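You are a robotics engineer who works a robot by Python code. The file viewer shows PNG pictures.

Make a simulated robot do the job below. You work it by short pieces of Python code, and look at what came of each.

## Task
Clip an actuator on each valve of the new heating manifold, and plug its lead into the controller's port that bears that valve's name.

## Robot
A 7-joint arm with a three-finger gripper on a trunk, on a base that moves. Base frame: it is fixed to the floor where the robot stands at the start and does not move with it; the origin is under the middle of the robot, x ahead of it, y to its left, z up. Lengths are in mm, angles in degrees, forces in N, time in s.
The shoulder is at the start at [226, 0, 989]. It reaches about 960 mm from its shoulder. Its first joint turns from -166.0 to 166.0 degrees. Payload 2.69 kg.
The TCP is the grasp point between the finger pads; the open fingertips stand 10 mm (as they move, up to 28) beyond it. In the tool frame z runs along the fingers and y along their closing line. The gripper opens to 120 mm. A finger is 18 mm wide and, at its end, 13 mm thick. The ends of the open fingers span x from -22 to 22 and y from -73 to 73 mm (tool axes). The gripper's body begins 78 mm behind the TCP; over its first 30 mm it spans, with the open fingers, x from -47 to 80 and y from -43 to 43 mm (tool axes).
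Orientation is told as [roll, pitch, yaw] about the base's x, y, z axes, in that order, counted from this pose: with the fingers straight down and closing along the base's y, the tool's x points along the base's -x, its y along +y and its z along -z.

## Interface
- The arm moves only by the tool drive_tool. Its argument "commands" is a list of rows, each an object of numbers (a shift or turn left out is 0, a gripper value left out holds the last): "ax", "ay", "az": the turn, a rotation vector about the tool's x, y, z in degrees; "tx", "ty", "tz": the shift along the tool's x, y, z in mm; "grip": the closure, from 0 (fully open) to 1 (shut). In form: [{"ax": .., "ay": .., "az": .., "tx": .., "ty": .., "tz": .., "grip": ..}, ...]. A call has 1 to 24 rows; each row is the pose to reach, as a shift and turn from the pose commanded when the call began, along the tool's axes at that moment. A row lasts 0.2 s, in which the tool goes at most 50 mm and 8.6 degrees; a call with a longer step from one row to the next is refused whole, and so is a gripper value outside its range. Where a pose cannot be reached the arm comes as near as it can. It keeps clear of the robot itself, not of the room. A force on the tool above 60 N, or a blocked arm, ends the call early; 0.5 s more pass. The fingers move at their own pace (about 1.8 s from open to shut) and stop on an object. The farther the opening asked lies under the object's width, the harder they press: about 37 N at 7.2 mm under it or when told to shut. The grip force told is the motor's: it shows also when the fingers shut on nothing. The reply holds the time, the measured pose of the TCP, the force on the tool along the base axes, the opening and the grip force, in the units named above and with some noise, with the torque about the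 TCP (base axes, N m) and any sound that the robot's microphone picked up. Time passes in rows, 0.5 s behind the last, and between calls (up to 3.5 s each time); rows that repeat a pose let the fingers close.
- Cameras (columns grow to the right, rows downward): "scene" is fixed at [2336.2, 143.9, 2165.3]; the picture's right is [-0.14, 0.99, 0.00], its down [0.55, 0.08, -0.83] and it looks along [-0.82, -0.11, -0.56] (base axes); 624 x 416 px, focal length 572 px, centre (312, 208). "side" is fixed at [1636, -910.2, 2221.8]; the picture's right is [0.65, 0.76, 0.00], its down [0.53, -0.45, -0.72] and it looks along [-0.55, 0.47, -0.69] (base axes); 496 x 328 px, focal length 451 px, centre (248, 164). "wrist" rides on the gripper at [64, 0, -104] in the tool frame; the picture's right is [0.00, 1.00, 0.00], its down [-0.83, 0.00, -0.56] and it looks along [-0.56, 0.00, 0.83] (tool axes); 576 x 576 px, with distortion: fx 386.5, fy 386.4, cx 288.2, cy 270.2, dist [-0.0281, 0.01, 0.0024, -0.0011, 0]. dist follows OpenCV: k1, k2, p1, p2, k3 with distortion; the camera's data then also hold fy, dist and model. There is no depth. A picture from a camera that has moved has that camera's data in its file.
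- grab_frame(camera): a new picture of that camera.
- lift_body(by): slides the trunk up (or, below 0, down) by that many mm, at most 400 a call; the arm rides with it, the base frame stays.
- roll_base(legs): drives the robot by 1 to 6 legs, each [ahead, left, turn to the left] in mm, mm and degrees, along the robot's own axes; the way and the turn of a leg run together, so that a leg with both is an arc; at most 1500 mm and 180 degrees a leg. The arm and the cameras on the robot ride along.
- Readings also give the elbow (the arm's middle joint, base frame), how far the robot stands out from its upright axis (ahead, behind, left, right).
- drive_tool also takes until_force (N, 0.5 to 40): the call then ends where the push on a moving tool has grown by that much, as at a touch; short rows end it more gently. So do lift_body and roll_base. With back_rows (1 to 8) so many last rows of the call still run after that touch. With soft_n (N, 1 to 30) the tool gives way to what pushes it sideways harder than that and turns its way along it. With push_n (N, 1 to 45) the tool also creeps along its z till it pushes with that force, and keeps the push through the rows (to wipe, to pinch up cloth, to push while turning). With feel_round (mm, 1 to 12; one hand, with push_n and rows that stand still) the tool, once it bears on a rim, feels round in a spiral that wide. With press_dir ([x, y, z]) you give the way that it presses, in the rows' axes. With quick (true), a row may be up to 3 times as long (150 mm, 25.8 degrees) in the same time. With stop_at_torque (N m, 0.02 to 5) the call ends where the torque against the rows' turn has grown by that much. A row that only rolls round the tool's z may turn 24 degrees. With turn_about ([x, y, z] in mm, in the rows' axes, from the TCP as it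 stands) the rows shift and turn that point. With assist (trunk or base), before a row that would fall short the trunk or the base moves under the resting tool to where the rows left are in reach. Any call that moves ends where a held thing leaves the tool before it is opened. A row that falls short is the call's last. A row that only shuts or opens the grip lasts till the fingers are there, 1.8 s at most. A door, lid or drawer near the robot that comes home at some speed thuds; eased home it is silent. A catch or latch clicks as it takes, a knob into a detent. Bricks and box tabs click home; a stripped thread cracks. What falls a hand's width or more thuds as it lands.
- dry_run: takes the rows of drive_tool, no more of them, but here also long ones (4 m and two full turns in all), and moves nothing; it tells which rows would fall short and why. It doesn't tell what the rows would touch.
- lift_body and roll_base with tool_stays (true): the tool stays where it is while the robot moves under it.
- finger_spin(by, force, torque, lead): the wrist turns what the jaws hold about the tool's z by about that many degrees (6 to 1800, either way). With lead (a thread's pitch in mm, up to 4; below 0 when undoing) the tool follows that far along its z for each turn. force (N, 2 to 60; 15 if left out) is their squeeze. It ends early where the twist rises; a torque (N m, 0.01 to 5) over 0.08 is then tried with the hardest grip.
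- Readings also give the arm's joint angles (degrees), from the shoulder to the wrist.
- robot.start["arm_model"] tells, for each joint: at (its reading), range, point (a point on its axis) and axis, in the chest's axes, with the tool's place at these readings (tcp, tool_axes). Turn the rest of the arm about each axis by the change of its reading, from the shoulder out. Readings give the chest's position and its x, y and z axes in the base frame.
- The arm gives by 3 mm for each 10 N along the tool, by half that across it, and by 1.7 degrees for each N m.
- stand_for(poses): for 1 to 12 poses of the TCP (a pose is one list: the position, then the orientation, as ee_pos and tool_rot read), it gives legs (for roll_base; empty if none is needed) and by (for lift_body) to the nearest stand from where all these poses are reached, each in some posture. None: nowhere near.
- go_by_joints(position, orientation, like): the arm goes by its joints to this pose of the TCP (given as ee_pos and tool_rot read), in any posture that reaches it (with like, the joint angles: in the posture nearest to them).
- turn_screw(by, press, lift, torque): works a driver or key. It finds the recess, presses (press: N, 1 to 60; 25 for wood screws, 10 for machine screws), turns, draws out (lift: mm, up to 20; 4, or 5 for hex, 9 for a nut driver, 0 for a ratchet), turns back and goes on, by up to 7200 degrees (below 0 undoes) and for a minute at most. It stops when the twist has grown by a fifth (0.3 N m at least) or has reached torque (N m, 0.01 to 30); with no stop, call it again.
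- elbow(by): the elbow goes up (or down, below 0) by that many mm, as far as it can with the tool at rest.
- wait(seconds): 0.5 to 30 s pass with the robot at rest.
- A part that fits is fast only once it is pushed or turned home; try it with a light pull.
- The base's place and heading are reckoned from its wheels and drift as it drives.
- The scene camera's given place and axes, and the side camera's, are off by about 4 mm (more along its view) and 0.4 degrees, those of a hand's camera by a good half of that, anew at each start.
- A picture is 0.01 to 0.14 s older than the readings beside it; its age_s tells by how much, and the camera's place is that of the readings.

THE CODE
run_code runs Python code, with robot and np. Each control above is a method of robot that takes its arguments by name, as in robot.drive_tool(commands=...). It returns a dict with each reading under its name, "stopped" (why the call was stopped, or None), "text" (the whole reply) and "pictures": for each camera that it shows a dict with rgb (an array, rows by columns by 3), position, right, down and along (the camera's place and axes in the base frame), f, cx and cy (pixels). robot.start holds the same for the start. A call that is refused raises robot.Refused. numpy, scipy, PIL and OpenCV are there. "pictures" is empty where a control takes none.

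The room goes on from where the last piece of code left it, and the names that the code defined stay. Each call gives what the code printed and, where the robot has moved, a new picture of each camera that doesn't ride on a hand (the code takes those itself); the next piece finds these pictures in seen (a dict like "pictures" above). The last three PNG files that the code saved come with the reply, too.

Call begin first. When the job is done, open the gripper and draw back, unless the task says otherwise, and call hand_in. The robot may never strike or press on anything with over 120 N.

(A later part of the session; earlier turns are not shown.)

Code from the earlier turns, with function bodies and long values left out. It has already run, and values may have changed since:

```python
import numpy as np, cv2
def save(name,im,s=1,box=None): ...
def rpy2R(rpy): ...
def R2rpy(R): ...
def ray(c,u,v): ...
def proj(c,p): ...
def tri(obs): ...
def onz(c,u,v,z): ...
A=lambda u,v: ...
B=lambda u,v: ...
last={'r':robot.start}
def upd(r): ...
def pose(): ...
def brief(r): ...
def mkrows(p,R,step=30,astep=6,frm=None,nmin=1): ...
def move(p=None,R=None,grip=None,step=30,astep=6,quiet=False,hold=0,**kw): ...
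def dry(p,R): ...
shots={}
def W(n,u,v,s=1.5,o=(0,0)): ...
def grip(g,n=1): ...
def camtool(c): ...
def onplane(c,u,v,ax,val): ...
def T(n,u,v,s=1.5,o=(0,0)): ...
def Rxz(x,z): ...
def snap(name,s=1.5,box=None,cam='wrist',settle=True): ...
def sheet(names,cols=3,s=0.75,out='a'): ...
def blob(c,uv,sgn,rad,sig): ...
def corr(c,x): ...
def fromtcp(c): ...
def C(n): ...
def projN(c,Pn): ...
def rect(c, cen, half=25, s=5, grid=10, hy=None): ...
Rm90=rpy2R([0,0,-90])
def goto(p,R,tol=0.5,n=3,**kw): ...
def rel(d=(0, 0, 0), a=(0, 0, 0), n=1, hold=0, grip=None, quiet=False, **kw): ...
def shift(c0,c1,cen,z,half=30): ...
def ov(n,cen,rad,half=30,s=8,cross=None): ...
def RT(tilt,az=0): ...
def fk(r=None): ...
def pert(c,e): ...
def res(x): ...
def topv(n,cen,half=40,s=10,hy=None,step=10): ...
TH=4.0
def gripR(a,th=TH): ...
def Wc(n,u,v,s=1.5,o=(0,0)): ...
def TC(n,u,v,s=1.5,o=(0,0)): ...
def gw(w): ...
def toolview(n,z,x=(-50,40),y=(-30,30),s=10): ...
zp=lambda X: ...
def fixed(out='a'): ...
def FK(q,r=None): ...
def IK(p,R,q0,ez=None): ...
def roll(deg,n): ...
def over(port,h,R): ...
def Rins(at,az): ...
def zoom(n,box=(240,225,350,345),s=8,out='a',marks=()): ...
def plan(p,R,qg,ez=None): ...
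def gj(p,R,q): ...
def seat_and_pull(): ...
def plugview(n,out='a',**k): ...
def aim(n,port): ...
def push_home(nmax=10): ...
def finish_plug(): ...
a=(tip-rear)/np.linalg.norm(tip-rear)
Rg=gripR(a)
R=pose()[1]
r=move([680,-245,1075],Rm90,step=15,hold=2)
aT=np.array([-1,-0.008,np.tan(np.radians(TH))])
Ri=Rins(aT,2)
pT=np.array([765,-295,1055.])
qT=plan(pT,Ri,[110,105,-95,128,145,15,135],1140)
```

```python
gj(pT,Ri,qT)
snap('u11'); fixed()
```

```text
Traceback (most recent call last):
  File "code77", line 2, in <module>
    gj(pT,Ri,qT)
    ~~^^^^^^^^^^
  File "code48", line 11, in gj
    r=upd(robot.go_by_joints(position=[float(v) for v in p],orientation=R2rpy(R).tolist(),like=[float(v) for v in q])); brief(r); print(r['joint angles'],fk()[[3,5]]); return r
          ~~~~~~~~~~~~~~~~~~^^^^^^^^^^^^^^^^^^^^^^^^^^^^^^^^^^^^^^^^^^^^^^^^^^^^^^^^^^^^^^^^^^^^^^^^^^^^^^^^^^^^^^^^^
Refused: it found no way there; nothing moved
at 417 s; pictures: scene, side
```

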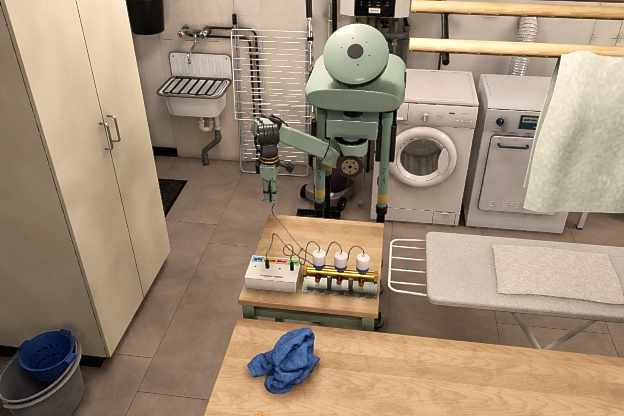

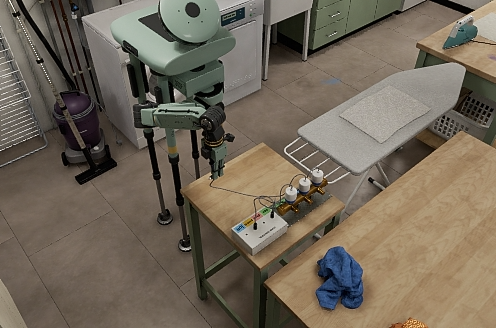

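```python
Ri=Rins(aT,5); pT=np.array([777,-280,1058.])
qT=plan(pT,Ri,[115,108,-90,126,135,8,150],1130)
gj(pT,Ri,qT)
snap('u11'); fixed()
```

```text
[115.12 107.54 -90.14 125.87 139.6    7.67 144.78] 0.0 [ 186.47 -324.7  1130.02]
   0.0 tcp [ 681. -245. 1076.] elbow [ 357. -323. 1172.] wrist [ 681. -245. 1312.] z [-0.  0. -1.]
   0.17 tcp [ 718. -227. 1044.] elbow [ 330. -330. 1165.] wrist [ 669. -261. 1271.] z [ 0.21  0.14 -0.97]
   0.33 tcp [ 749. -212. 1025.] elbow [ 302. -334. 1159.] wrist [ 652. -275. 1230.] z [ 0.41  0.27 -0.87]
   0.5 tcp [ 774. -205. 1021.] elbow [ 273. -335. 1152.] wrist [ 630. -287. 1189.] z [ 0.61  0.35 -0.71]
   0.67 tcp [ 789. -213. 1029.] elbow [ 245. -335. 1144.] wrist [ 604. -296. 1149.] z [ 0.79  0.35 -0.51]
   0.83 tcp [ 792. -238. 1043.] elbow [ 215. -331. 1137.] wrist [ 575. -301. 1110.] z [ 0.92  0.26 -0.29]
   1.0 tcp [ 777. -280. 1058.] elbow [ 186. -325. 1130.] wrist [ 543. -300. 1074.] z [ 0.99  0.09 -0.07]
Traceback (most recent call last):
  File "code78", line 4, in <module>
    gj(pT,Ri,qT)
    ~~^^^^^^^^^^
  File "code48", line 11, in gj
    r=upd(robot.go_by_joints(position=[float(v) for v in p],orientation=R2rpy(R).tolist(),like=[float(v) for v in q])); brief(r); print(r['joint angles'],fk()[[3,5]]); return r
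          ~~~~~~~~~~~~~~~~~~^^^^^^^^^^^^^^^^^^^^^^^^^^^^^^^^^^^^^^^^^^^^^^^^^^^^^^^^^^^^^^^^^^^^^^^^^^^^^^^^^^^^^^^^^
Refused: it found no way there; nothing moved
at 417 s; pictures: scene, side
```

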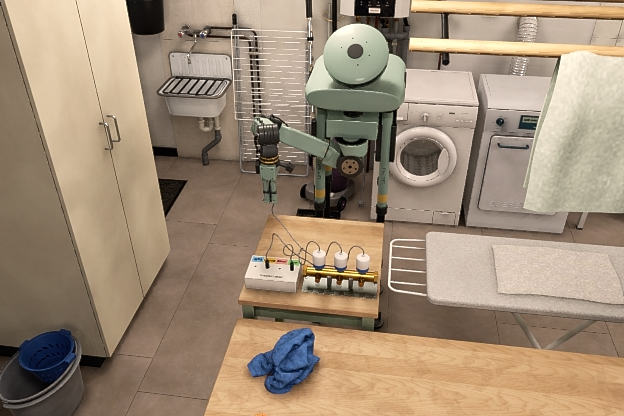

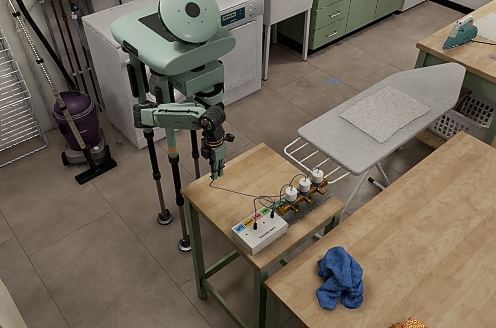

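```python
r=upd(robot.elbow(by=-18)); brief(r); print(r['joint angles'],fk()[[3,5]])
pT=np.array([777,-280,1052.])
qT=plan(pT,Ri,[115,108,-90,126,135,8,150],1120)
try:
    gj(pT,Ri,qT); snap('u11'); fixed()
except robot.Refused as e: print('refused',e)
```

```text
t 417.4 pos [682.4, -247.0, 1075.0] rot [-0.1, 0.0, -90.0] F [0.4, 0.1, -0.8] M [-0.02, -0.01, -0.05] w 14.1 ff 37.0 stop None
[84.6, 110.1, -63.7, 95.0, 114.3, -112.7, 110.1] [[ 363.02 -327.13 1160.01]
 [ 681.05 -245.53 1311.81]]
[114.96 105.89 -90.3  126.   144.74   7.35 138.18] 0.0 [ 186.08 -327.62 1120.04]
   0.0 tcp [ 681. -245. 1076.] elbow [ 363. -327. 1160.] wrist [ 681. -246. 1312.] z [-0.  0. -1.]
   0.17 tcp [ 716. -222. 1043.] elbow [ 335. -334. 1154.] wrist [ 669. -260. 1271.] z [ 0.2   0.16 -0.97]
   0.33 tcp [ 747. -202. 1026.] elbow [ 306. -338. 1147.] wrist [ 653. -274. 1229.] z [ 0.4   0.31 -0.86]
   0.5 tcp [ 771. -193. 1022.] elbow [ 276. -340. 1140.] wrist [ 631. -287. 1186.] z [ 0.6  0.4 -0.7]
   0.67 tcp [ 788. -201. 1030.] elbow [ 246. -339. 1134.] wrist [ 605. -296. 1145.] z [ 0.77  0.4  -0.49]
   0.83 tcp [ 791. -231. 1043.] elbow [ 216. -335. 1127.] wrist [ 576. -301. 1105.] z [ 0.92  0.3  -0.27]
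   1.0 tcp [ 777. -280. 1052.] elbow [ 186. -328. 1120.] wrist [ 543. -300. 1068.] z [ 0.99  0.09 -0.07]
t 420.7 pos [777.2, -280.8, 1050.6] rot [6.0, 86.2, -169.0] F [0.8, 0.1, 0.1] M [0.0, 0.0, -0.01] w 14.1 ff 36.8 stop None
[115.0, 106.2, -90.3, 126.1, 143.2, 7.6, 140.0] [[ 186.09 -327.28 1121.72]
 [ 542.89 -299.83 1068.9 ]]
at 421 s; pictures: scene, side, u11.png, a.png
```

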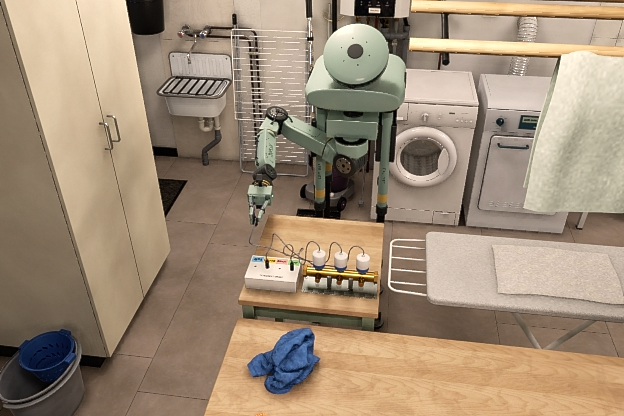

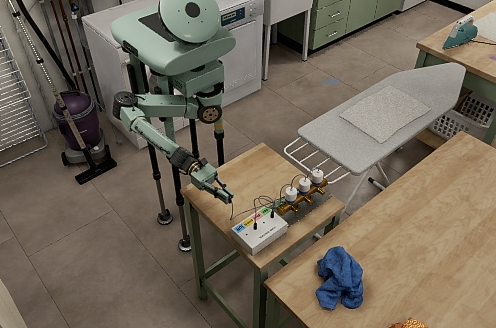

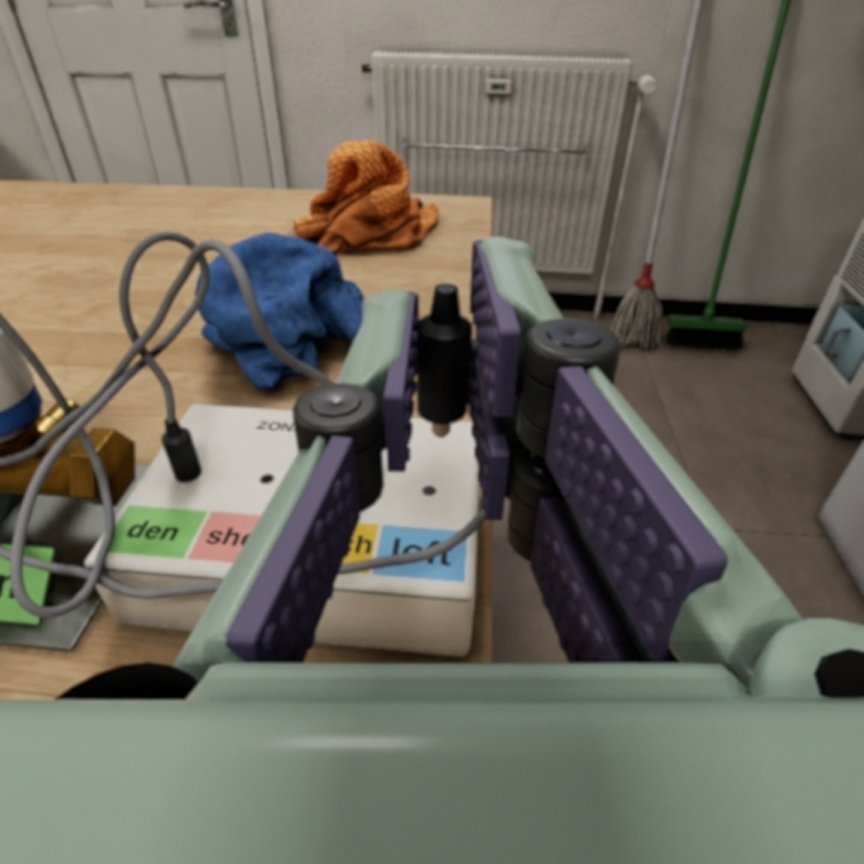

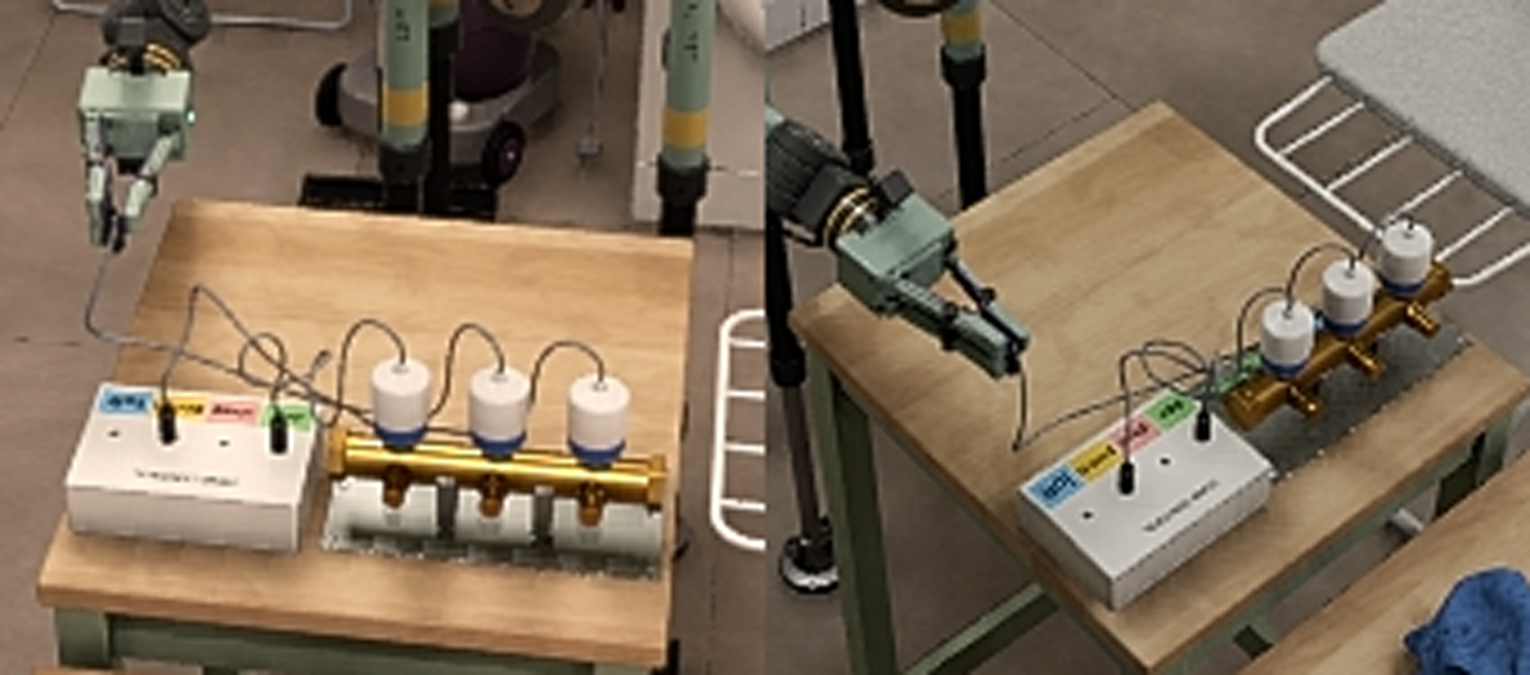

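```python
def fixed2(out='a',s=5):
    a=robot.grab_frame(camera='scene')['pictures']['scene']['rgb'][165:305,210:380]
    b=robot.grab_frame(camera='side')['pictures']['side']['rgb'][140:280,170:335]
    save(out,np.hstack([a,b]),s)
R2=Rins(aT,-15); p2=np.array([772,-375,1050.])
print(*IK(p2,R2,np.array(last['r']['joint angles']),1115)); dry(p2,R2)
r=move(p2,R2,step=10,astep=2.5,until_force=2.5); print(r['joint angles'],fk()[[3,5]])
snap('u12'); fixed2()
```

```text
[114.02 115.1  -96.43 123.73 164.    24.63 127.81] 0.43556745506570005 [ 198.87 -312.37 1170.65]
would fall short: row 1, 2 (row 1: the arm would meet the robot's body; short by 10.0 mm and 2.0 degrees; another posture of the arm reaches the last pose; with assist the robot looks for a place from which the rows are in reach)
t 424.6 pos [773.4, -335.2, 1051.1] rot [5.8, 86.0, 178.9] F [-0.4, -0.2, 0.5] M [0.03, 0.02, -0.01] w 14.1 ff 36.1 stop None
    out of reach, approached as far as the arm can: row 7 (row 7: the arm would meet the robot's body; short by 10.0 mm and 2.0 degrees) | joints allow a turn about the tool's z of: [50.0, 0.0]
[115.1, 111.6, -93.8, 125.3, 158.5, 17.9, 129.4] [[ 189.28 -318.92 1152.47]
 [ 540.62 -308.16 1067.1 ]]
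at 425 s; pictures: scene, side, u12.png, a.png
```

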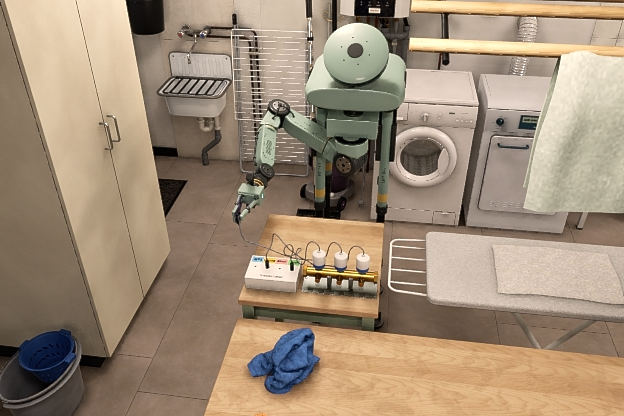

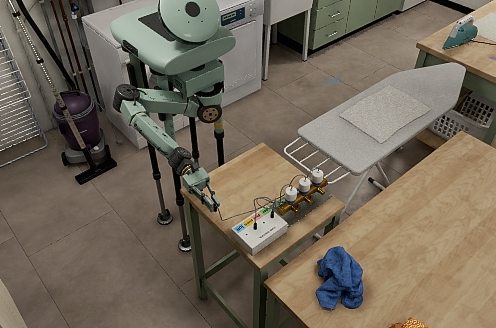

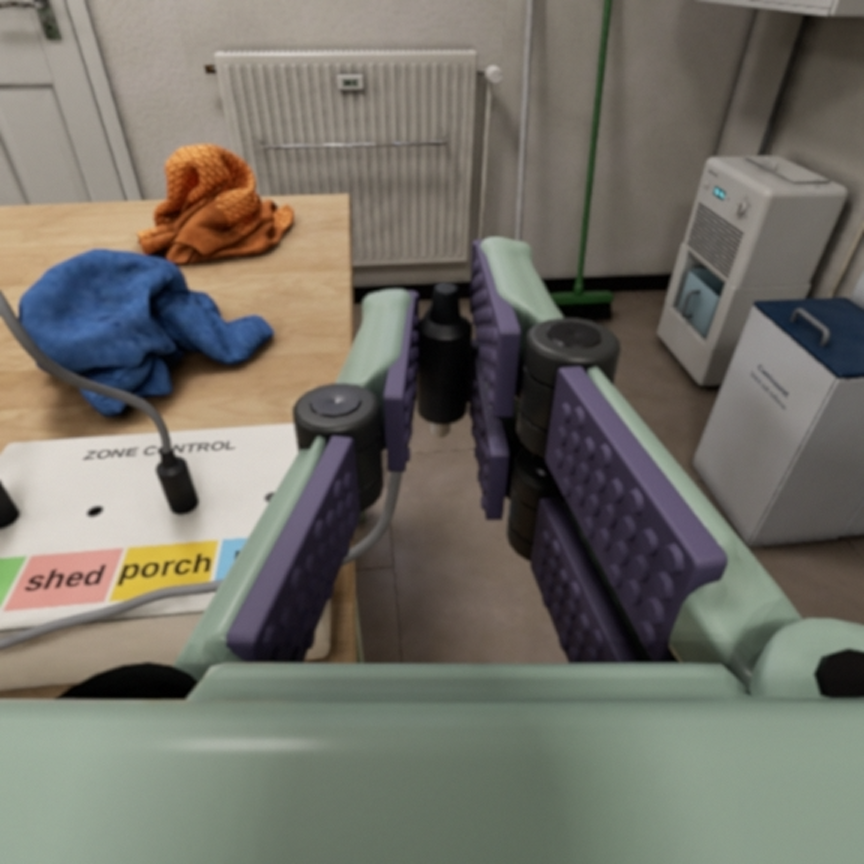

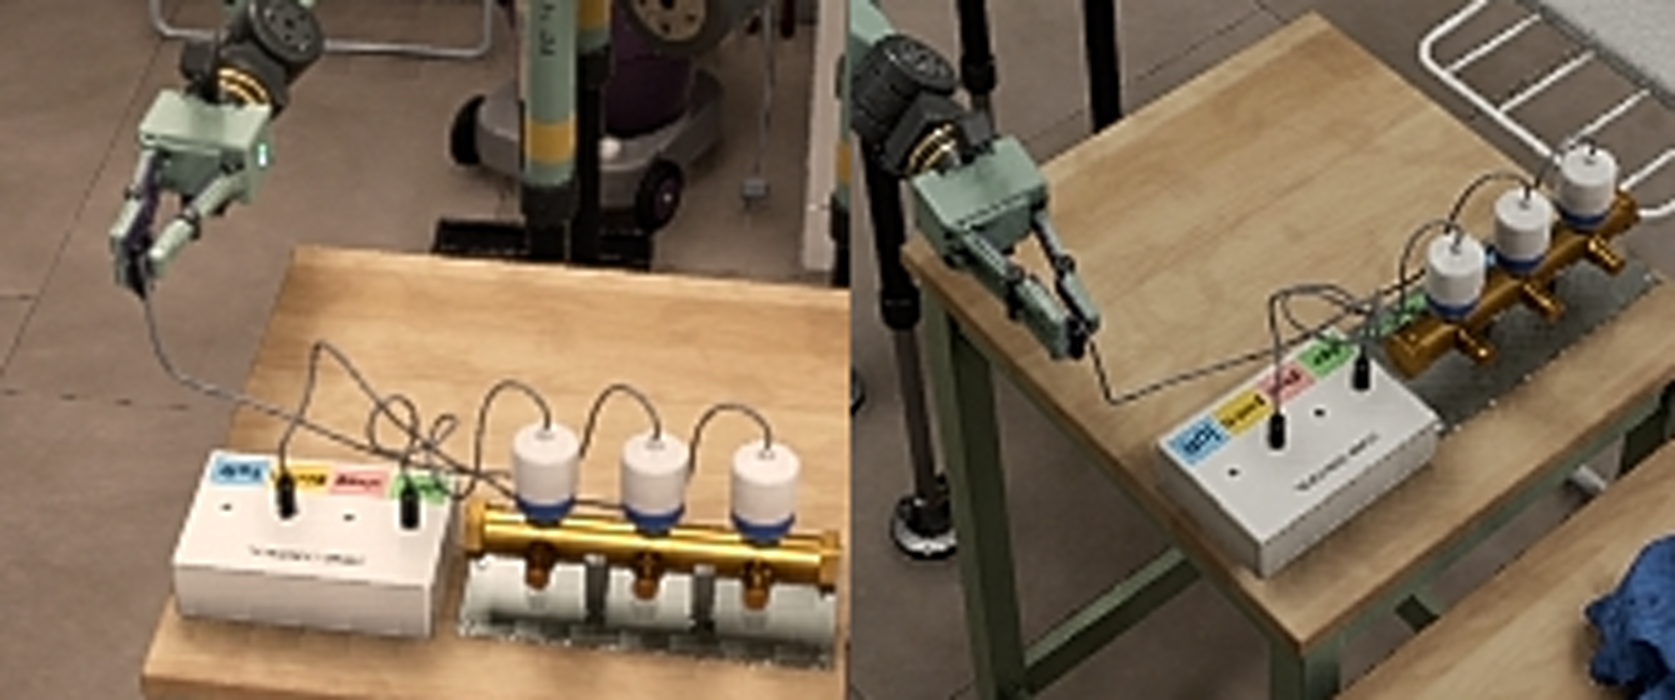

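```python
def avg(cam,n=6): return np.mean([robot.grab_frame(camera=cam)['pictures'][cam]['rgb'].astype(np.float32) for _ in range(n)],0)
def big(im,box,s,g=0.75): return (255*(np.clip(cv2.resize(im[box[1]:box[3],box[0]:box[2]].astype(np.float32),None,fx=s,fy=s,interpolation=cv2.INTER_LANCZOS4),0,255)/255)**g).astype(np.uint8)
save('a',np.hstack([big(avg('scene'),(220,195,270,255),12),big(avg('side'),(195,180,245,240),12)]))
save('b',np.hstack([big(shots[n]['rgb'],(215,150,345,370),3.3) for n in ('u10','u11','u12')]))
```

```text
at 425 s; pictures: a.png, b.png
```

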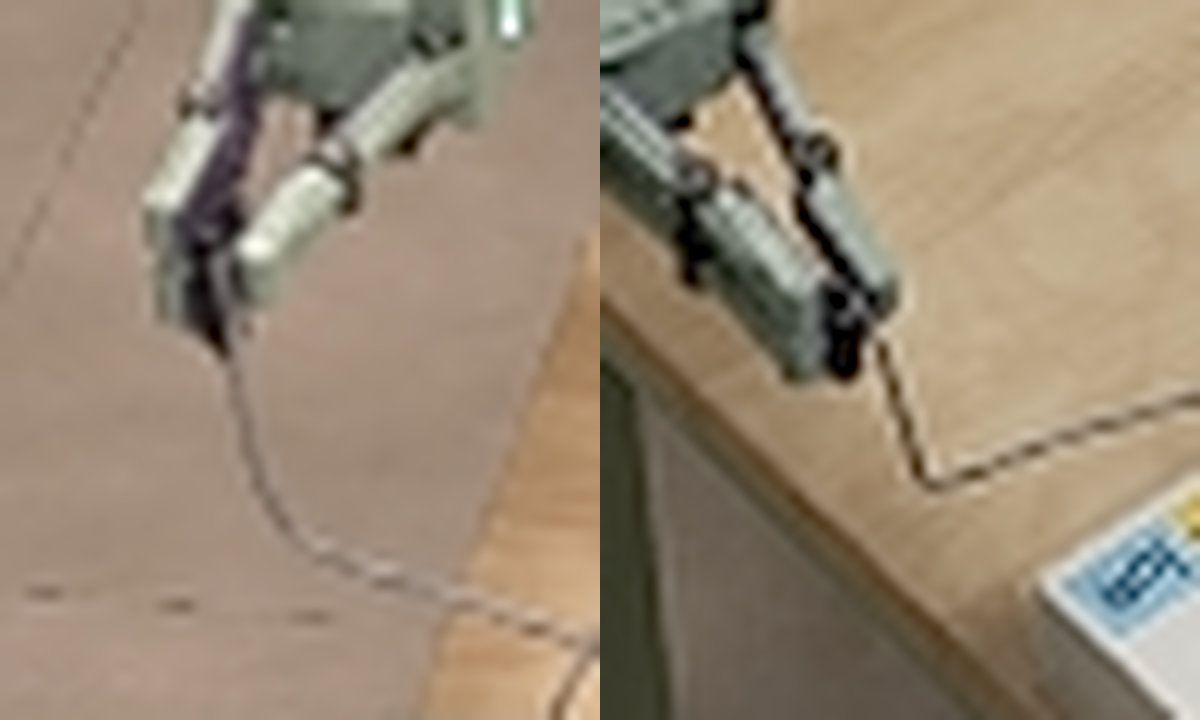

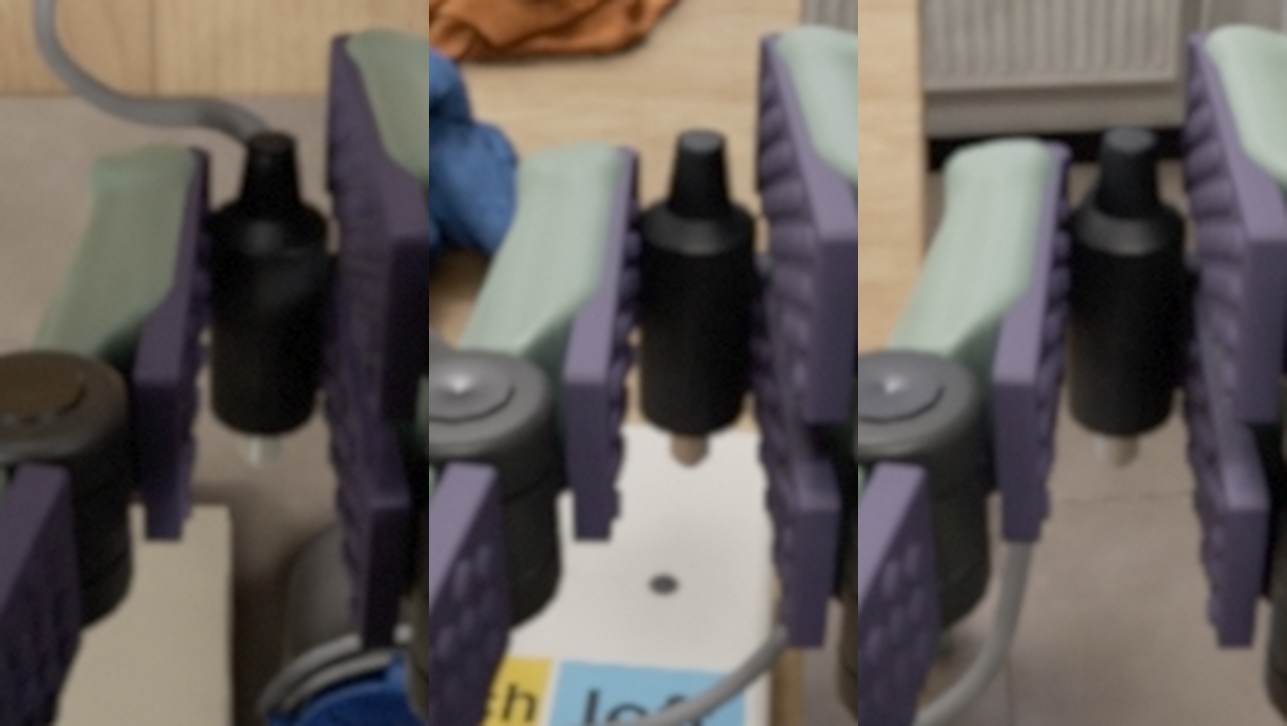

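```python
r=move([780,-285,1035],Ri,step=12,astep=3,quiet=True); print(r['joint angles'],fk()[[3,5]])
R3=Rins(aT,12)
for p in ([750,-215,1000],[745,-210,965]): print(*IK(np.array(p,float),R3,np.array(last['r']['joint angles']),1100))
dry([750,-215,1000],R3)
```

```text
[114.1, 103.1, -91.7, 125.1, 146.3, 6.9, 133.5] [[ 189.96 -335.79 1100.66]
 [ 547.2  -308.06 1051.17]]
[116.68 103.45 -96.41 134.79 120.69  10.98 154.81] 0.0003619238969930686 [ 174.75 -330.51 1099.97]
[ 115.35  104.11 -103.32  135.65  114.09   16.58  157.43] 0.0002895562963263305 [ 181.76 -333.11 1099.98]
every row is in reach
at 427 s; pictures: scene, side
```

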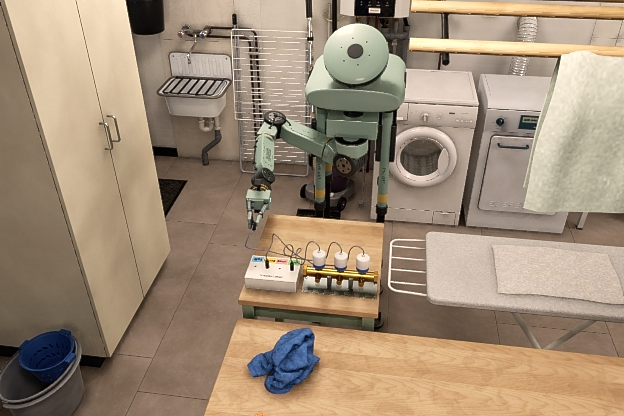

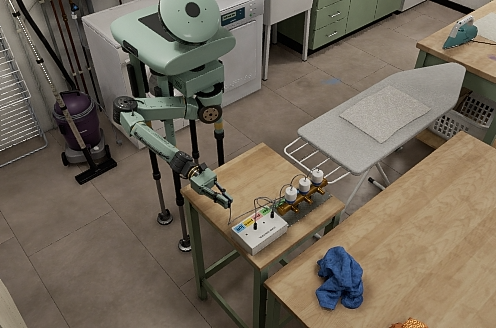

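```python
r=move([745,-255,1030],R3,step=10,astep=3,quiet=True); print(r['joint angles'],fk()[[3,5]])
r=move([745,-210,1005],R3,step=10,quiet=True); print(r['joint angles'],fk()[[3,5]])
snap('u13')
r=move([745,-205,958],R3,step=8,hold=2); print(r['joint angles'],fk()[[3,5]])
snap('u14'); fixed2()
```

```text
[119.3, 95.2, -88.3, 129.1, 143.1, -2.7, 131.2] [[ 156.38 -330.91 1053.76]
 [ 517.02 -304.58 1044.55]]
[118.1, 98.4, -93.2, 135.6, 143.1, 6.3, 130.9] [[ 164.12 -332.09 1070.76]
 [ 515.49 -261.7  1021.5 ]]
t 432.1 pos [745.4, -203.6, 958.5] rot [9.0, 85.9, -159.1] F [-0.7, 1.3, 0.3] M [-0.01, 0.03, -0.01] w 14.1 ff 37.0 stop None
    mean force: [0.09, -0.28, -0.47] | joints allow a turn about the tool's z of: [70.0, -70.0]
[116.4, 94.6, -100.6, 136.0, 135.1, 10.1, 130.7] [[ 172.81 -337.09 1044.53]
 [ 517.48 -252.01  975.22]]
at 433 s; pictures: scene, side, u13.png, u14.png, a.png
```

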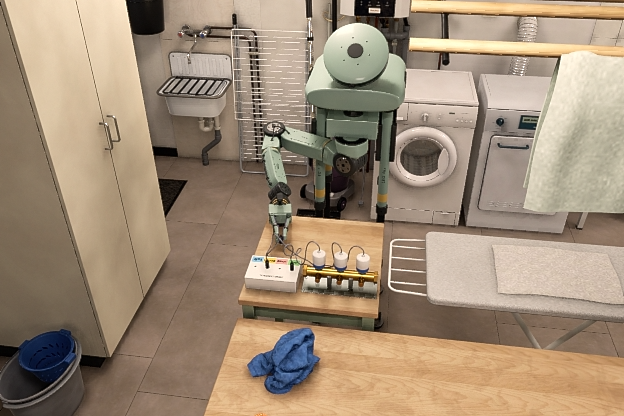

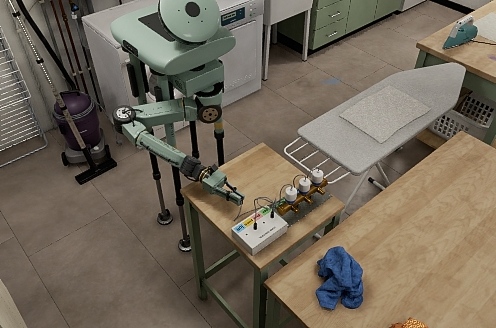

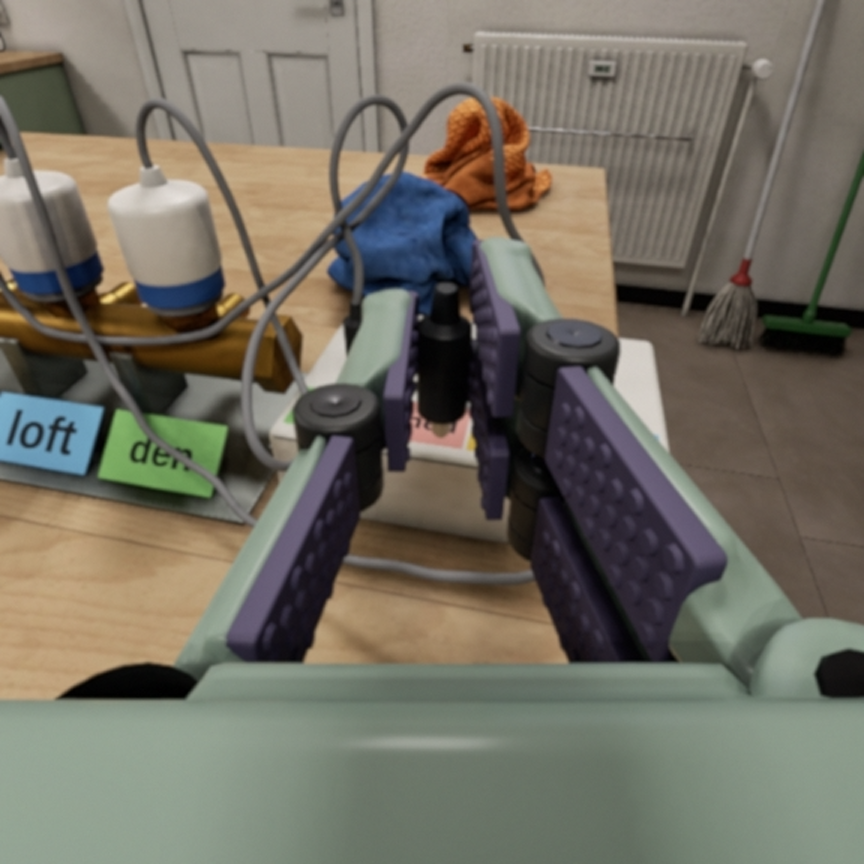

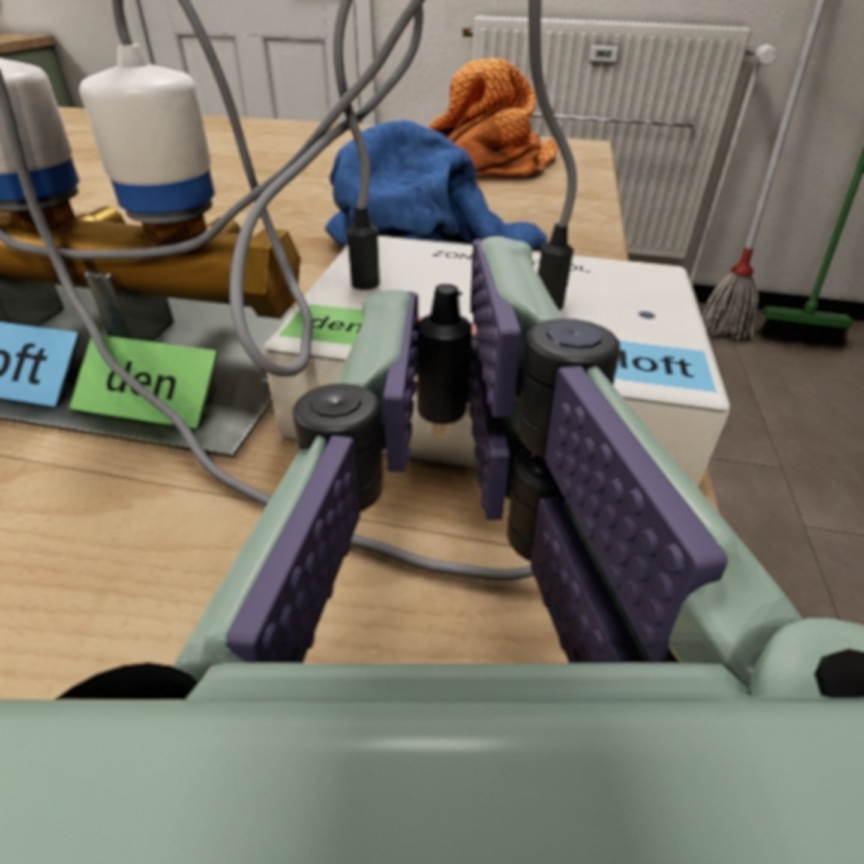

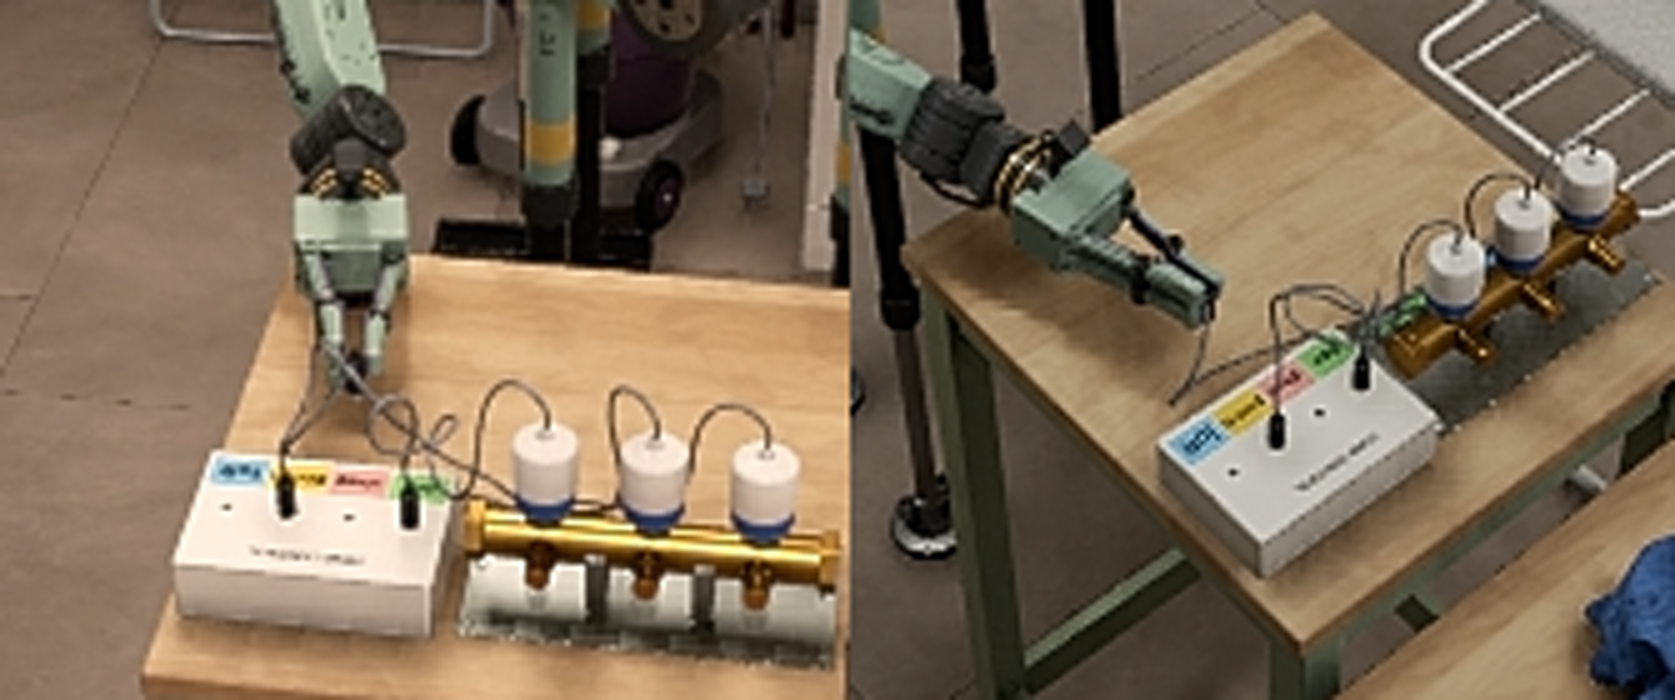

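```python
r=move([760,-270,958],Ri,step=8,astep=2,quiet=True); print(r['joint angles'],fk()[[3,5]])
r=move([775,-325,960],Ri,step=8,hold=2); print(r['joint angles'],fk()[[3,5]])
snap('u15'); fixed2()
```

```text
[115.9, 94.6, -100.7, 129.5, 136.4, 11.4, 130.8] [[ 175.64 -338.1  1044.46]
 [ 526.95 -290.3   972.76]]
t 437.0 pos [777.0, -325.7, 958.7] rot [1.7, 86.2, -173.3] F [-0.1, -0.5, 0.2] M [-0.02, 0.01, -0.01] w 14.1 ff 36.6 stop None
    mean force: [0.38, 0.34, -0.19] | joints allow a turn about the tool's z of: [70.0, -360.0]
[114.8, 87.1, -95.8, 119.3, 133.9, -0.3, 130.6] [[ 182.65 -340.64 1000.35]
 [ 543.4  -345.72  974.28]]
at 438 s; pictures: scene, side, u15.png, a.png
```

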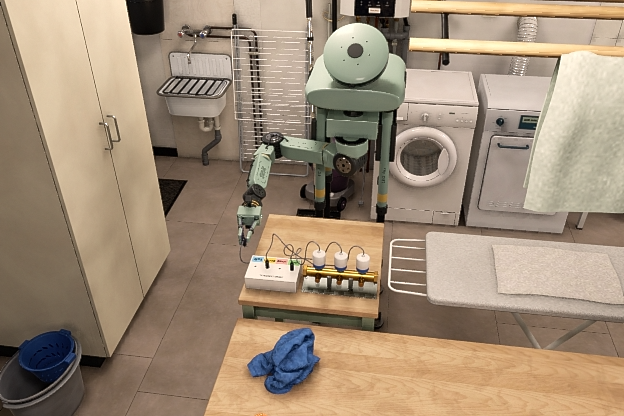

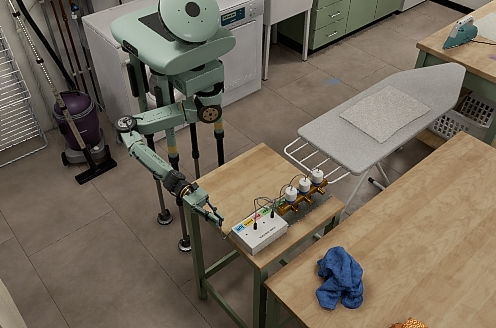

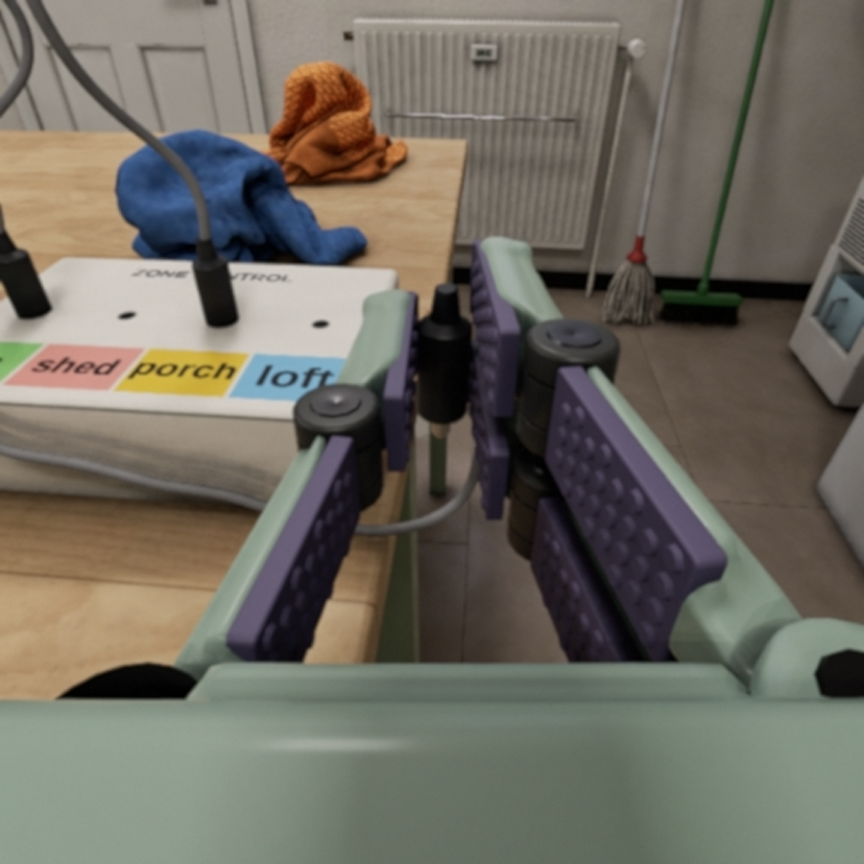

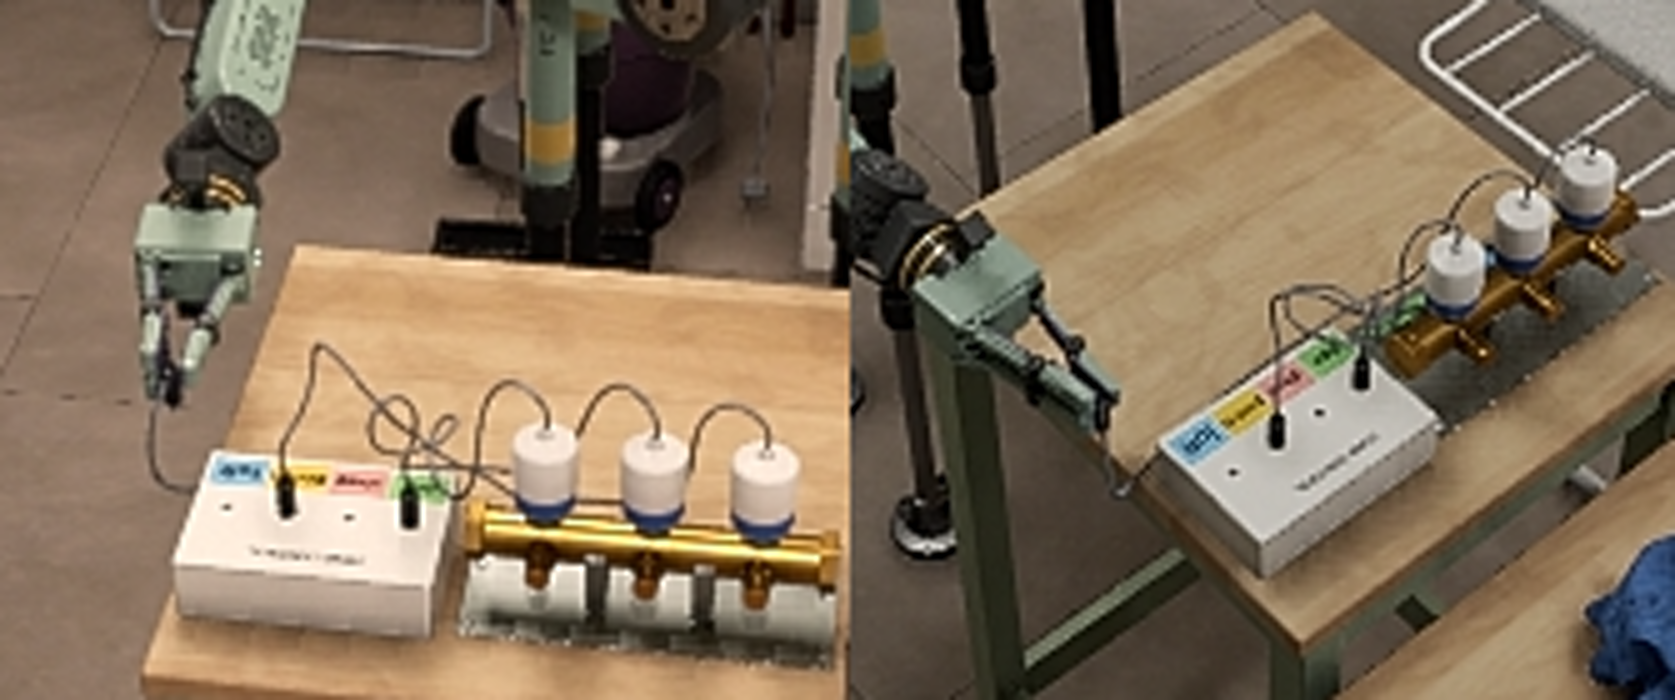

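```python
r=move([815,-315,958],Ri,step=6,until_force=3,quiet=True); print(r['joint angles'],fk()[[3,5]])
r=move([856,-305,958],Ri,step=6,until_force=3); print(r['joint angles'],fk()[[3,5]])
snap('u16'); fixed2()
```

```text
[108.0, 91.1, -97.8, 116.5, 135.6, 4.7, 131.7] [[ 223.51 -352.92 1024.25]
 [ 581.52 -334.73  975.88]]
t 441.6 pos [856.6, -305.6, 958.1] rot [8.2, 85.8, -166.4] F [-0.2, 0.4, -0.6] M [-0.01, 0.04, 0.02] w 14.1 ff 37.1 stop None
    joints allow a turn about the tool's z of: [70.0, -90.0]
[100.8, 92.7, -98.9, 111.9, 137.2, 7.4, 132.1] [[ 268.32 -359.75 1033.62]
 [ 623.79 -327.11  975.15]]
at 442 s; pictures: scene, side, u16.png, a.png
```

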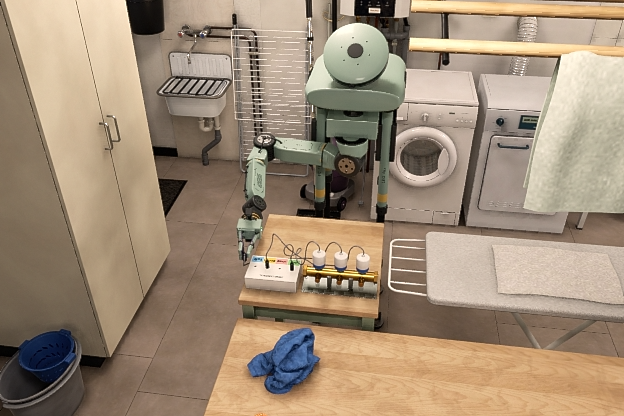

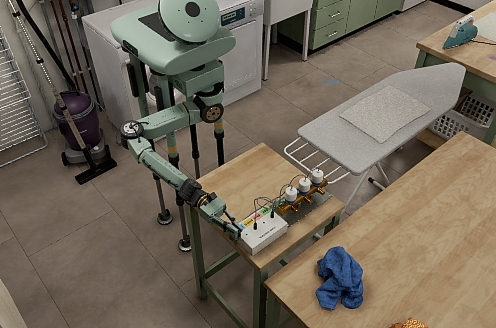

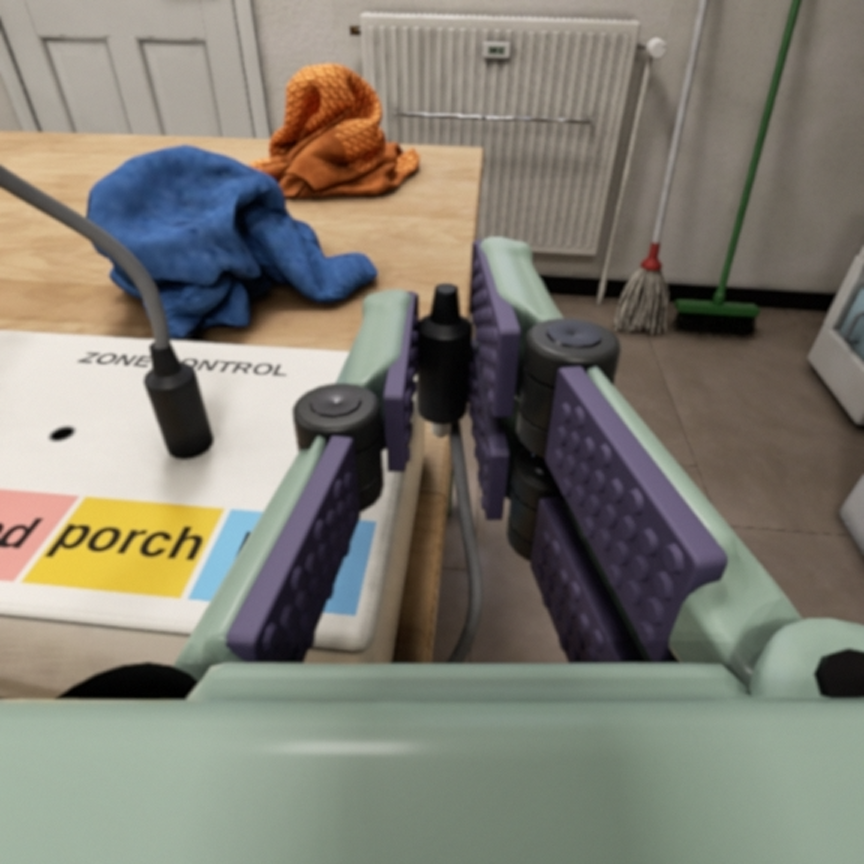

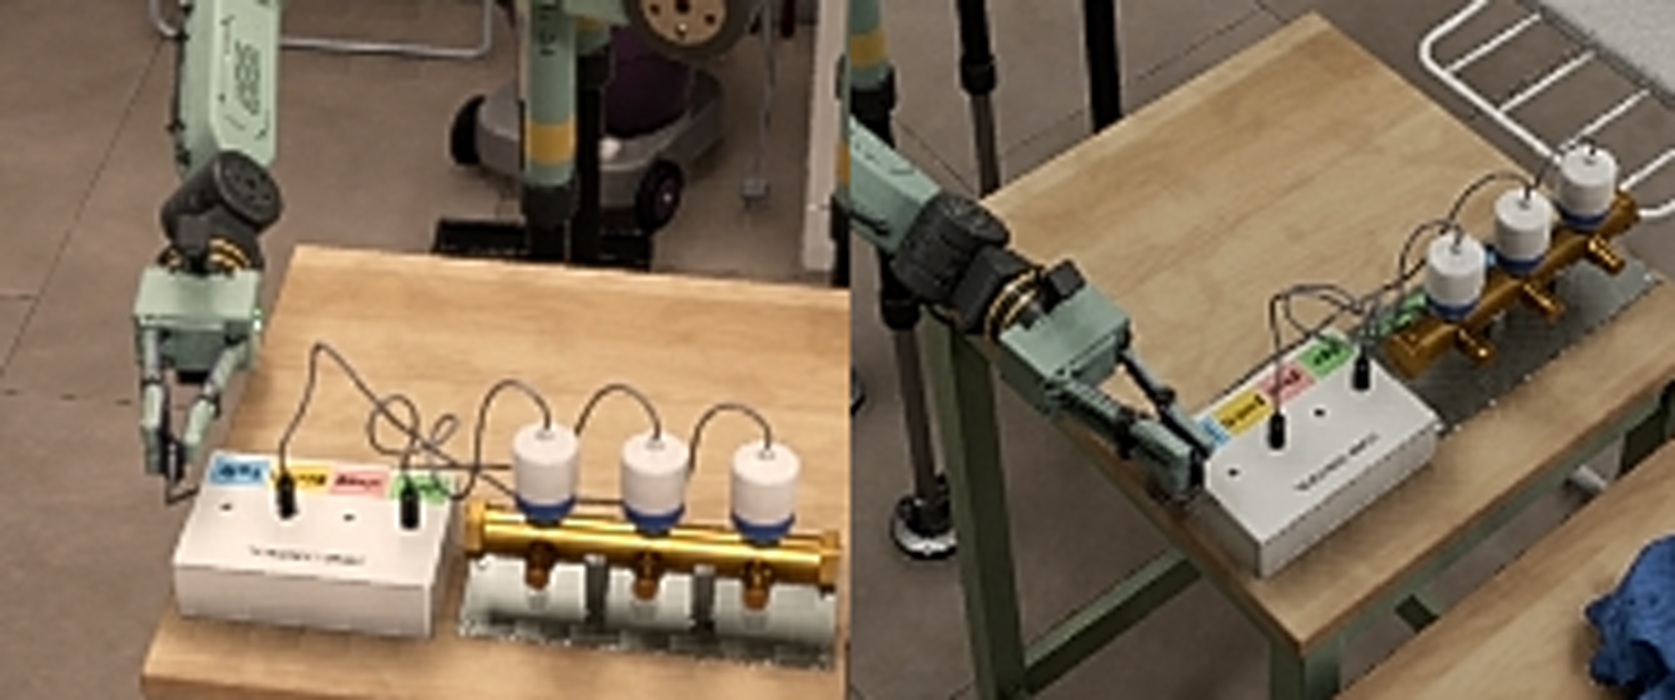

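```python
r=upd(robot.elbow(by=60)); print(r['joint angles'],fk()[[3,5]])
Ri=Rins(aT,-4)
pt=over('loft',6,Ri); print(pt)
r=move(pt+[24,-36,0],Ri,step=5,astep=2,until_force=2.5,quiet=True); print(r['joint angles'],fk()[[3,5]])
if not r['stopped']:
    r=move(pt+[24,0,0],Ri,step=5,until_force=2.5); print(r['joint angles'],fk()[[3,5]])
snap('u17')
save('a',np.hstack([big(avg('scene'),(230,235,290,295),11),big(avg('side'),(210,205,270,265),11)]))
```

```text
[98.6, 102.8, -106.0, 111.9, 114.9, 15.8, 161.9] [[ 280.8  -354.76 1091.76]
 [ 622.44 -327.97  975.96]]
[ 856.41 -265.49  953.56]
[90.5, 110.3, -113.0, 114.2, 144.0, 31.8, 142.6] [[ 329.63 -343.26 1133.87]
 [ 645.74 -284.46  968.18]]
t 446.8 pos [880.6, -265.1, 952.6] rot [5.4, 86.2, -179.1] F [-0.9, 0.4, -0.9] M [0.02, 0.01, 0.01] w 14.1 ff 36.7 stop None
    joints allow a turn about the tool's z of: [60.0, 0.0]
[88.1, 112.4, -113.5, 118.6, 149.9, 37.0, 138.7] [[ 343.68 -337.61 1146.1 ]
 [ 646.26 -247.63  969.48]]
at 447 s; pictures: scene, side, u17.png, a.png
```

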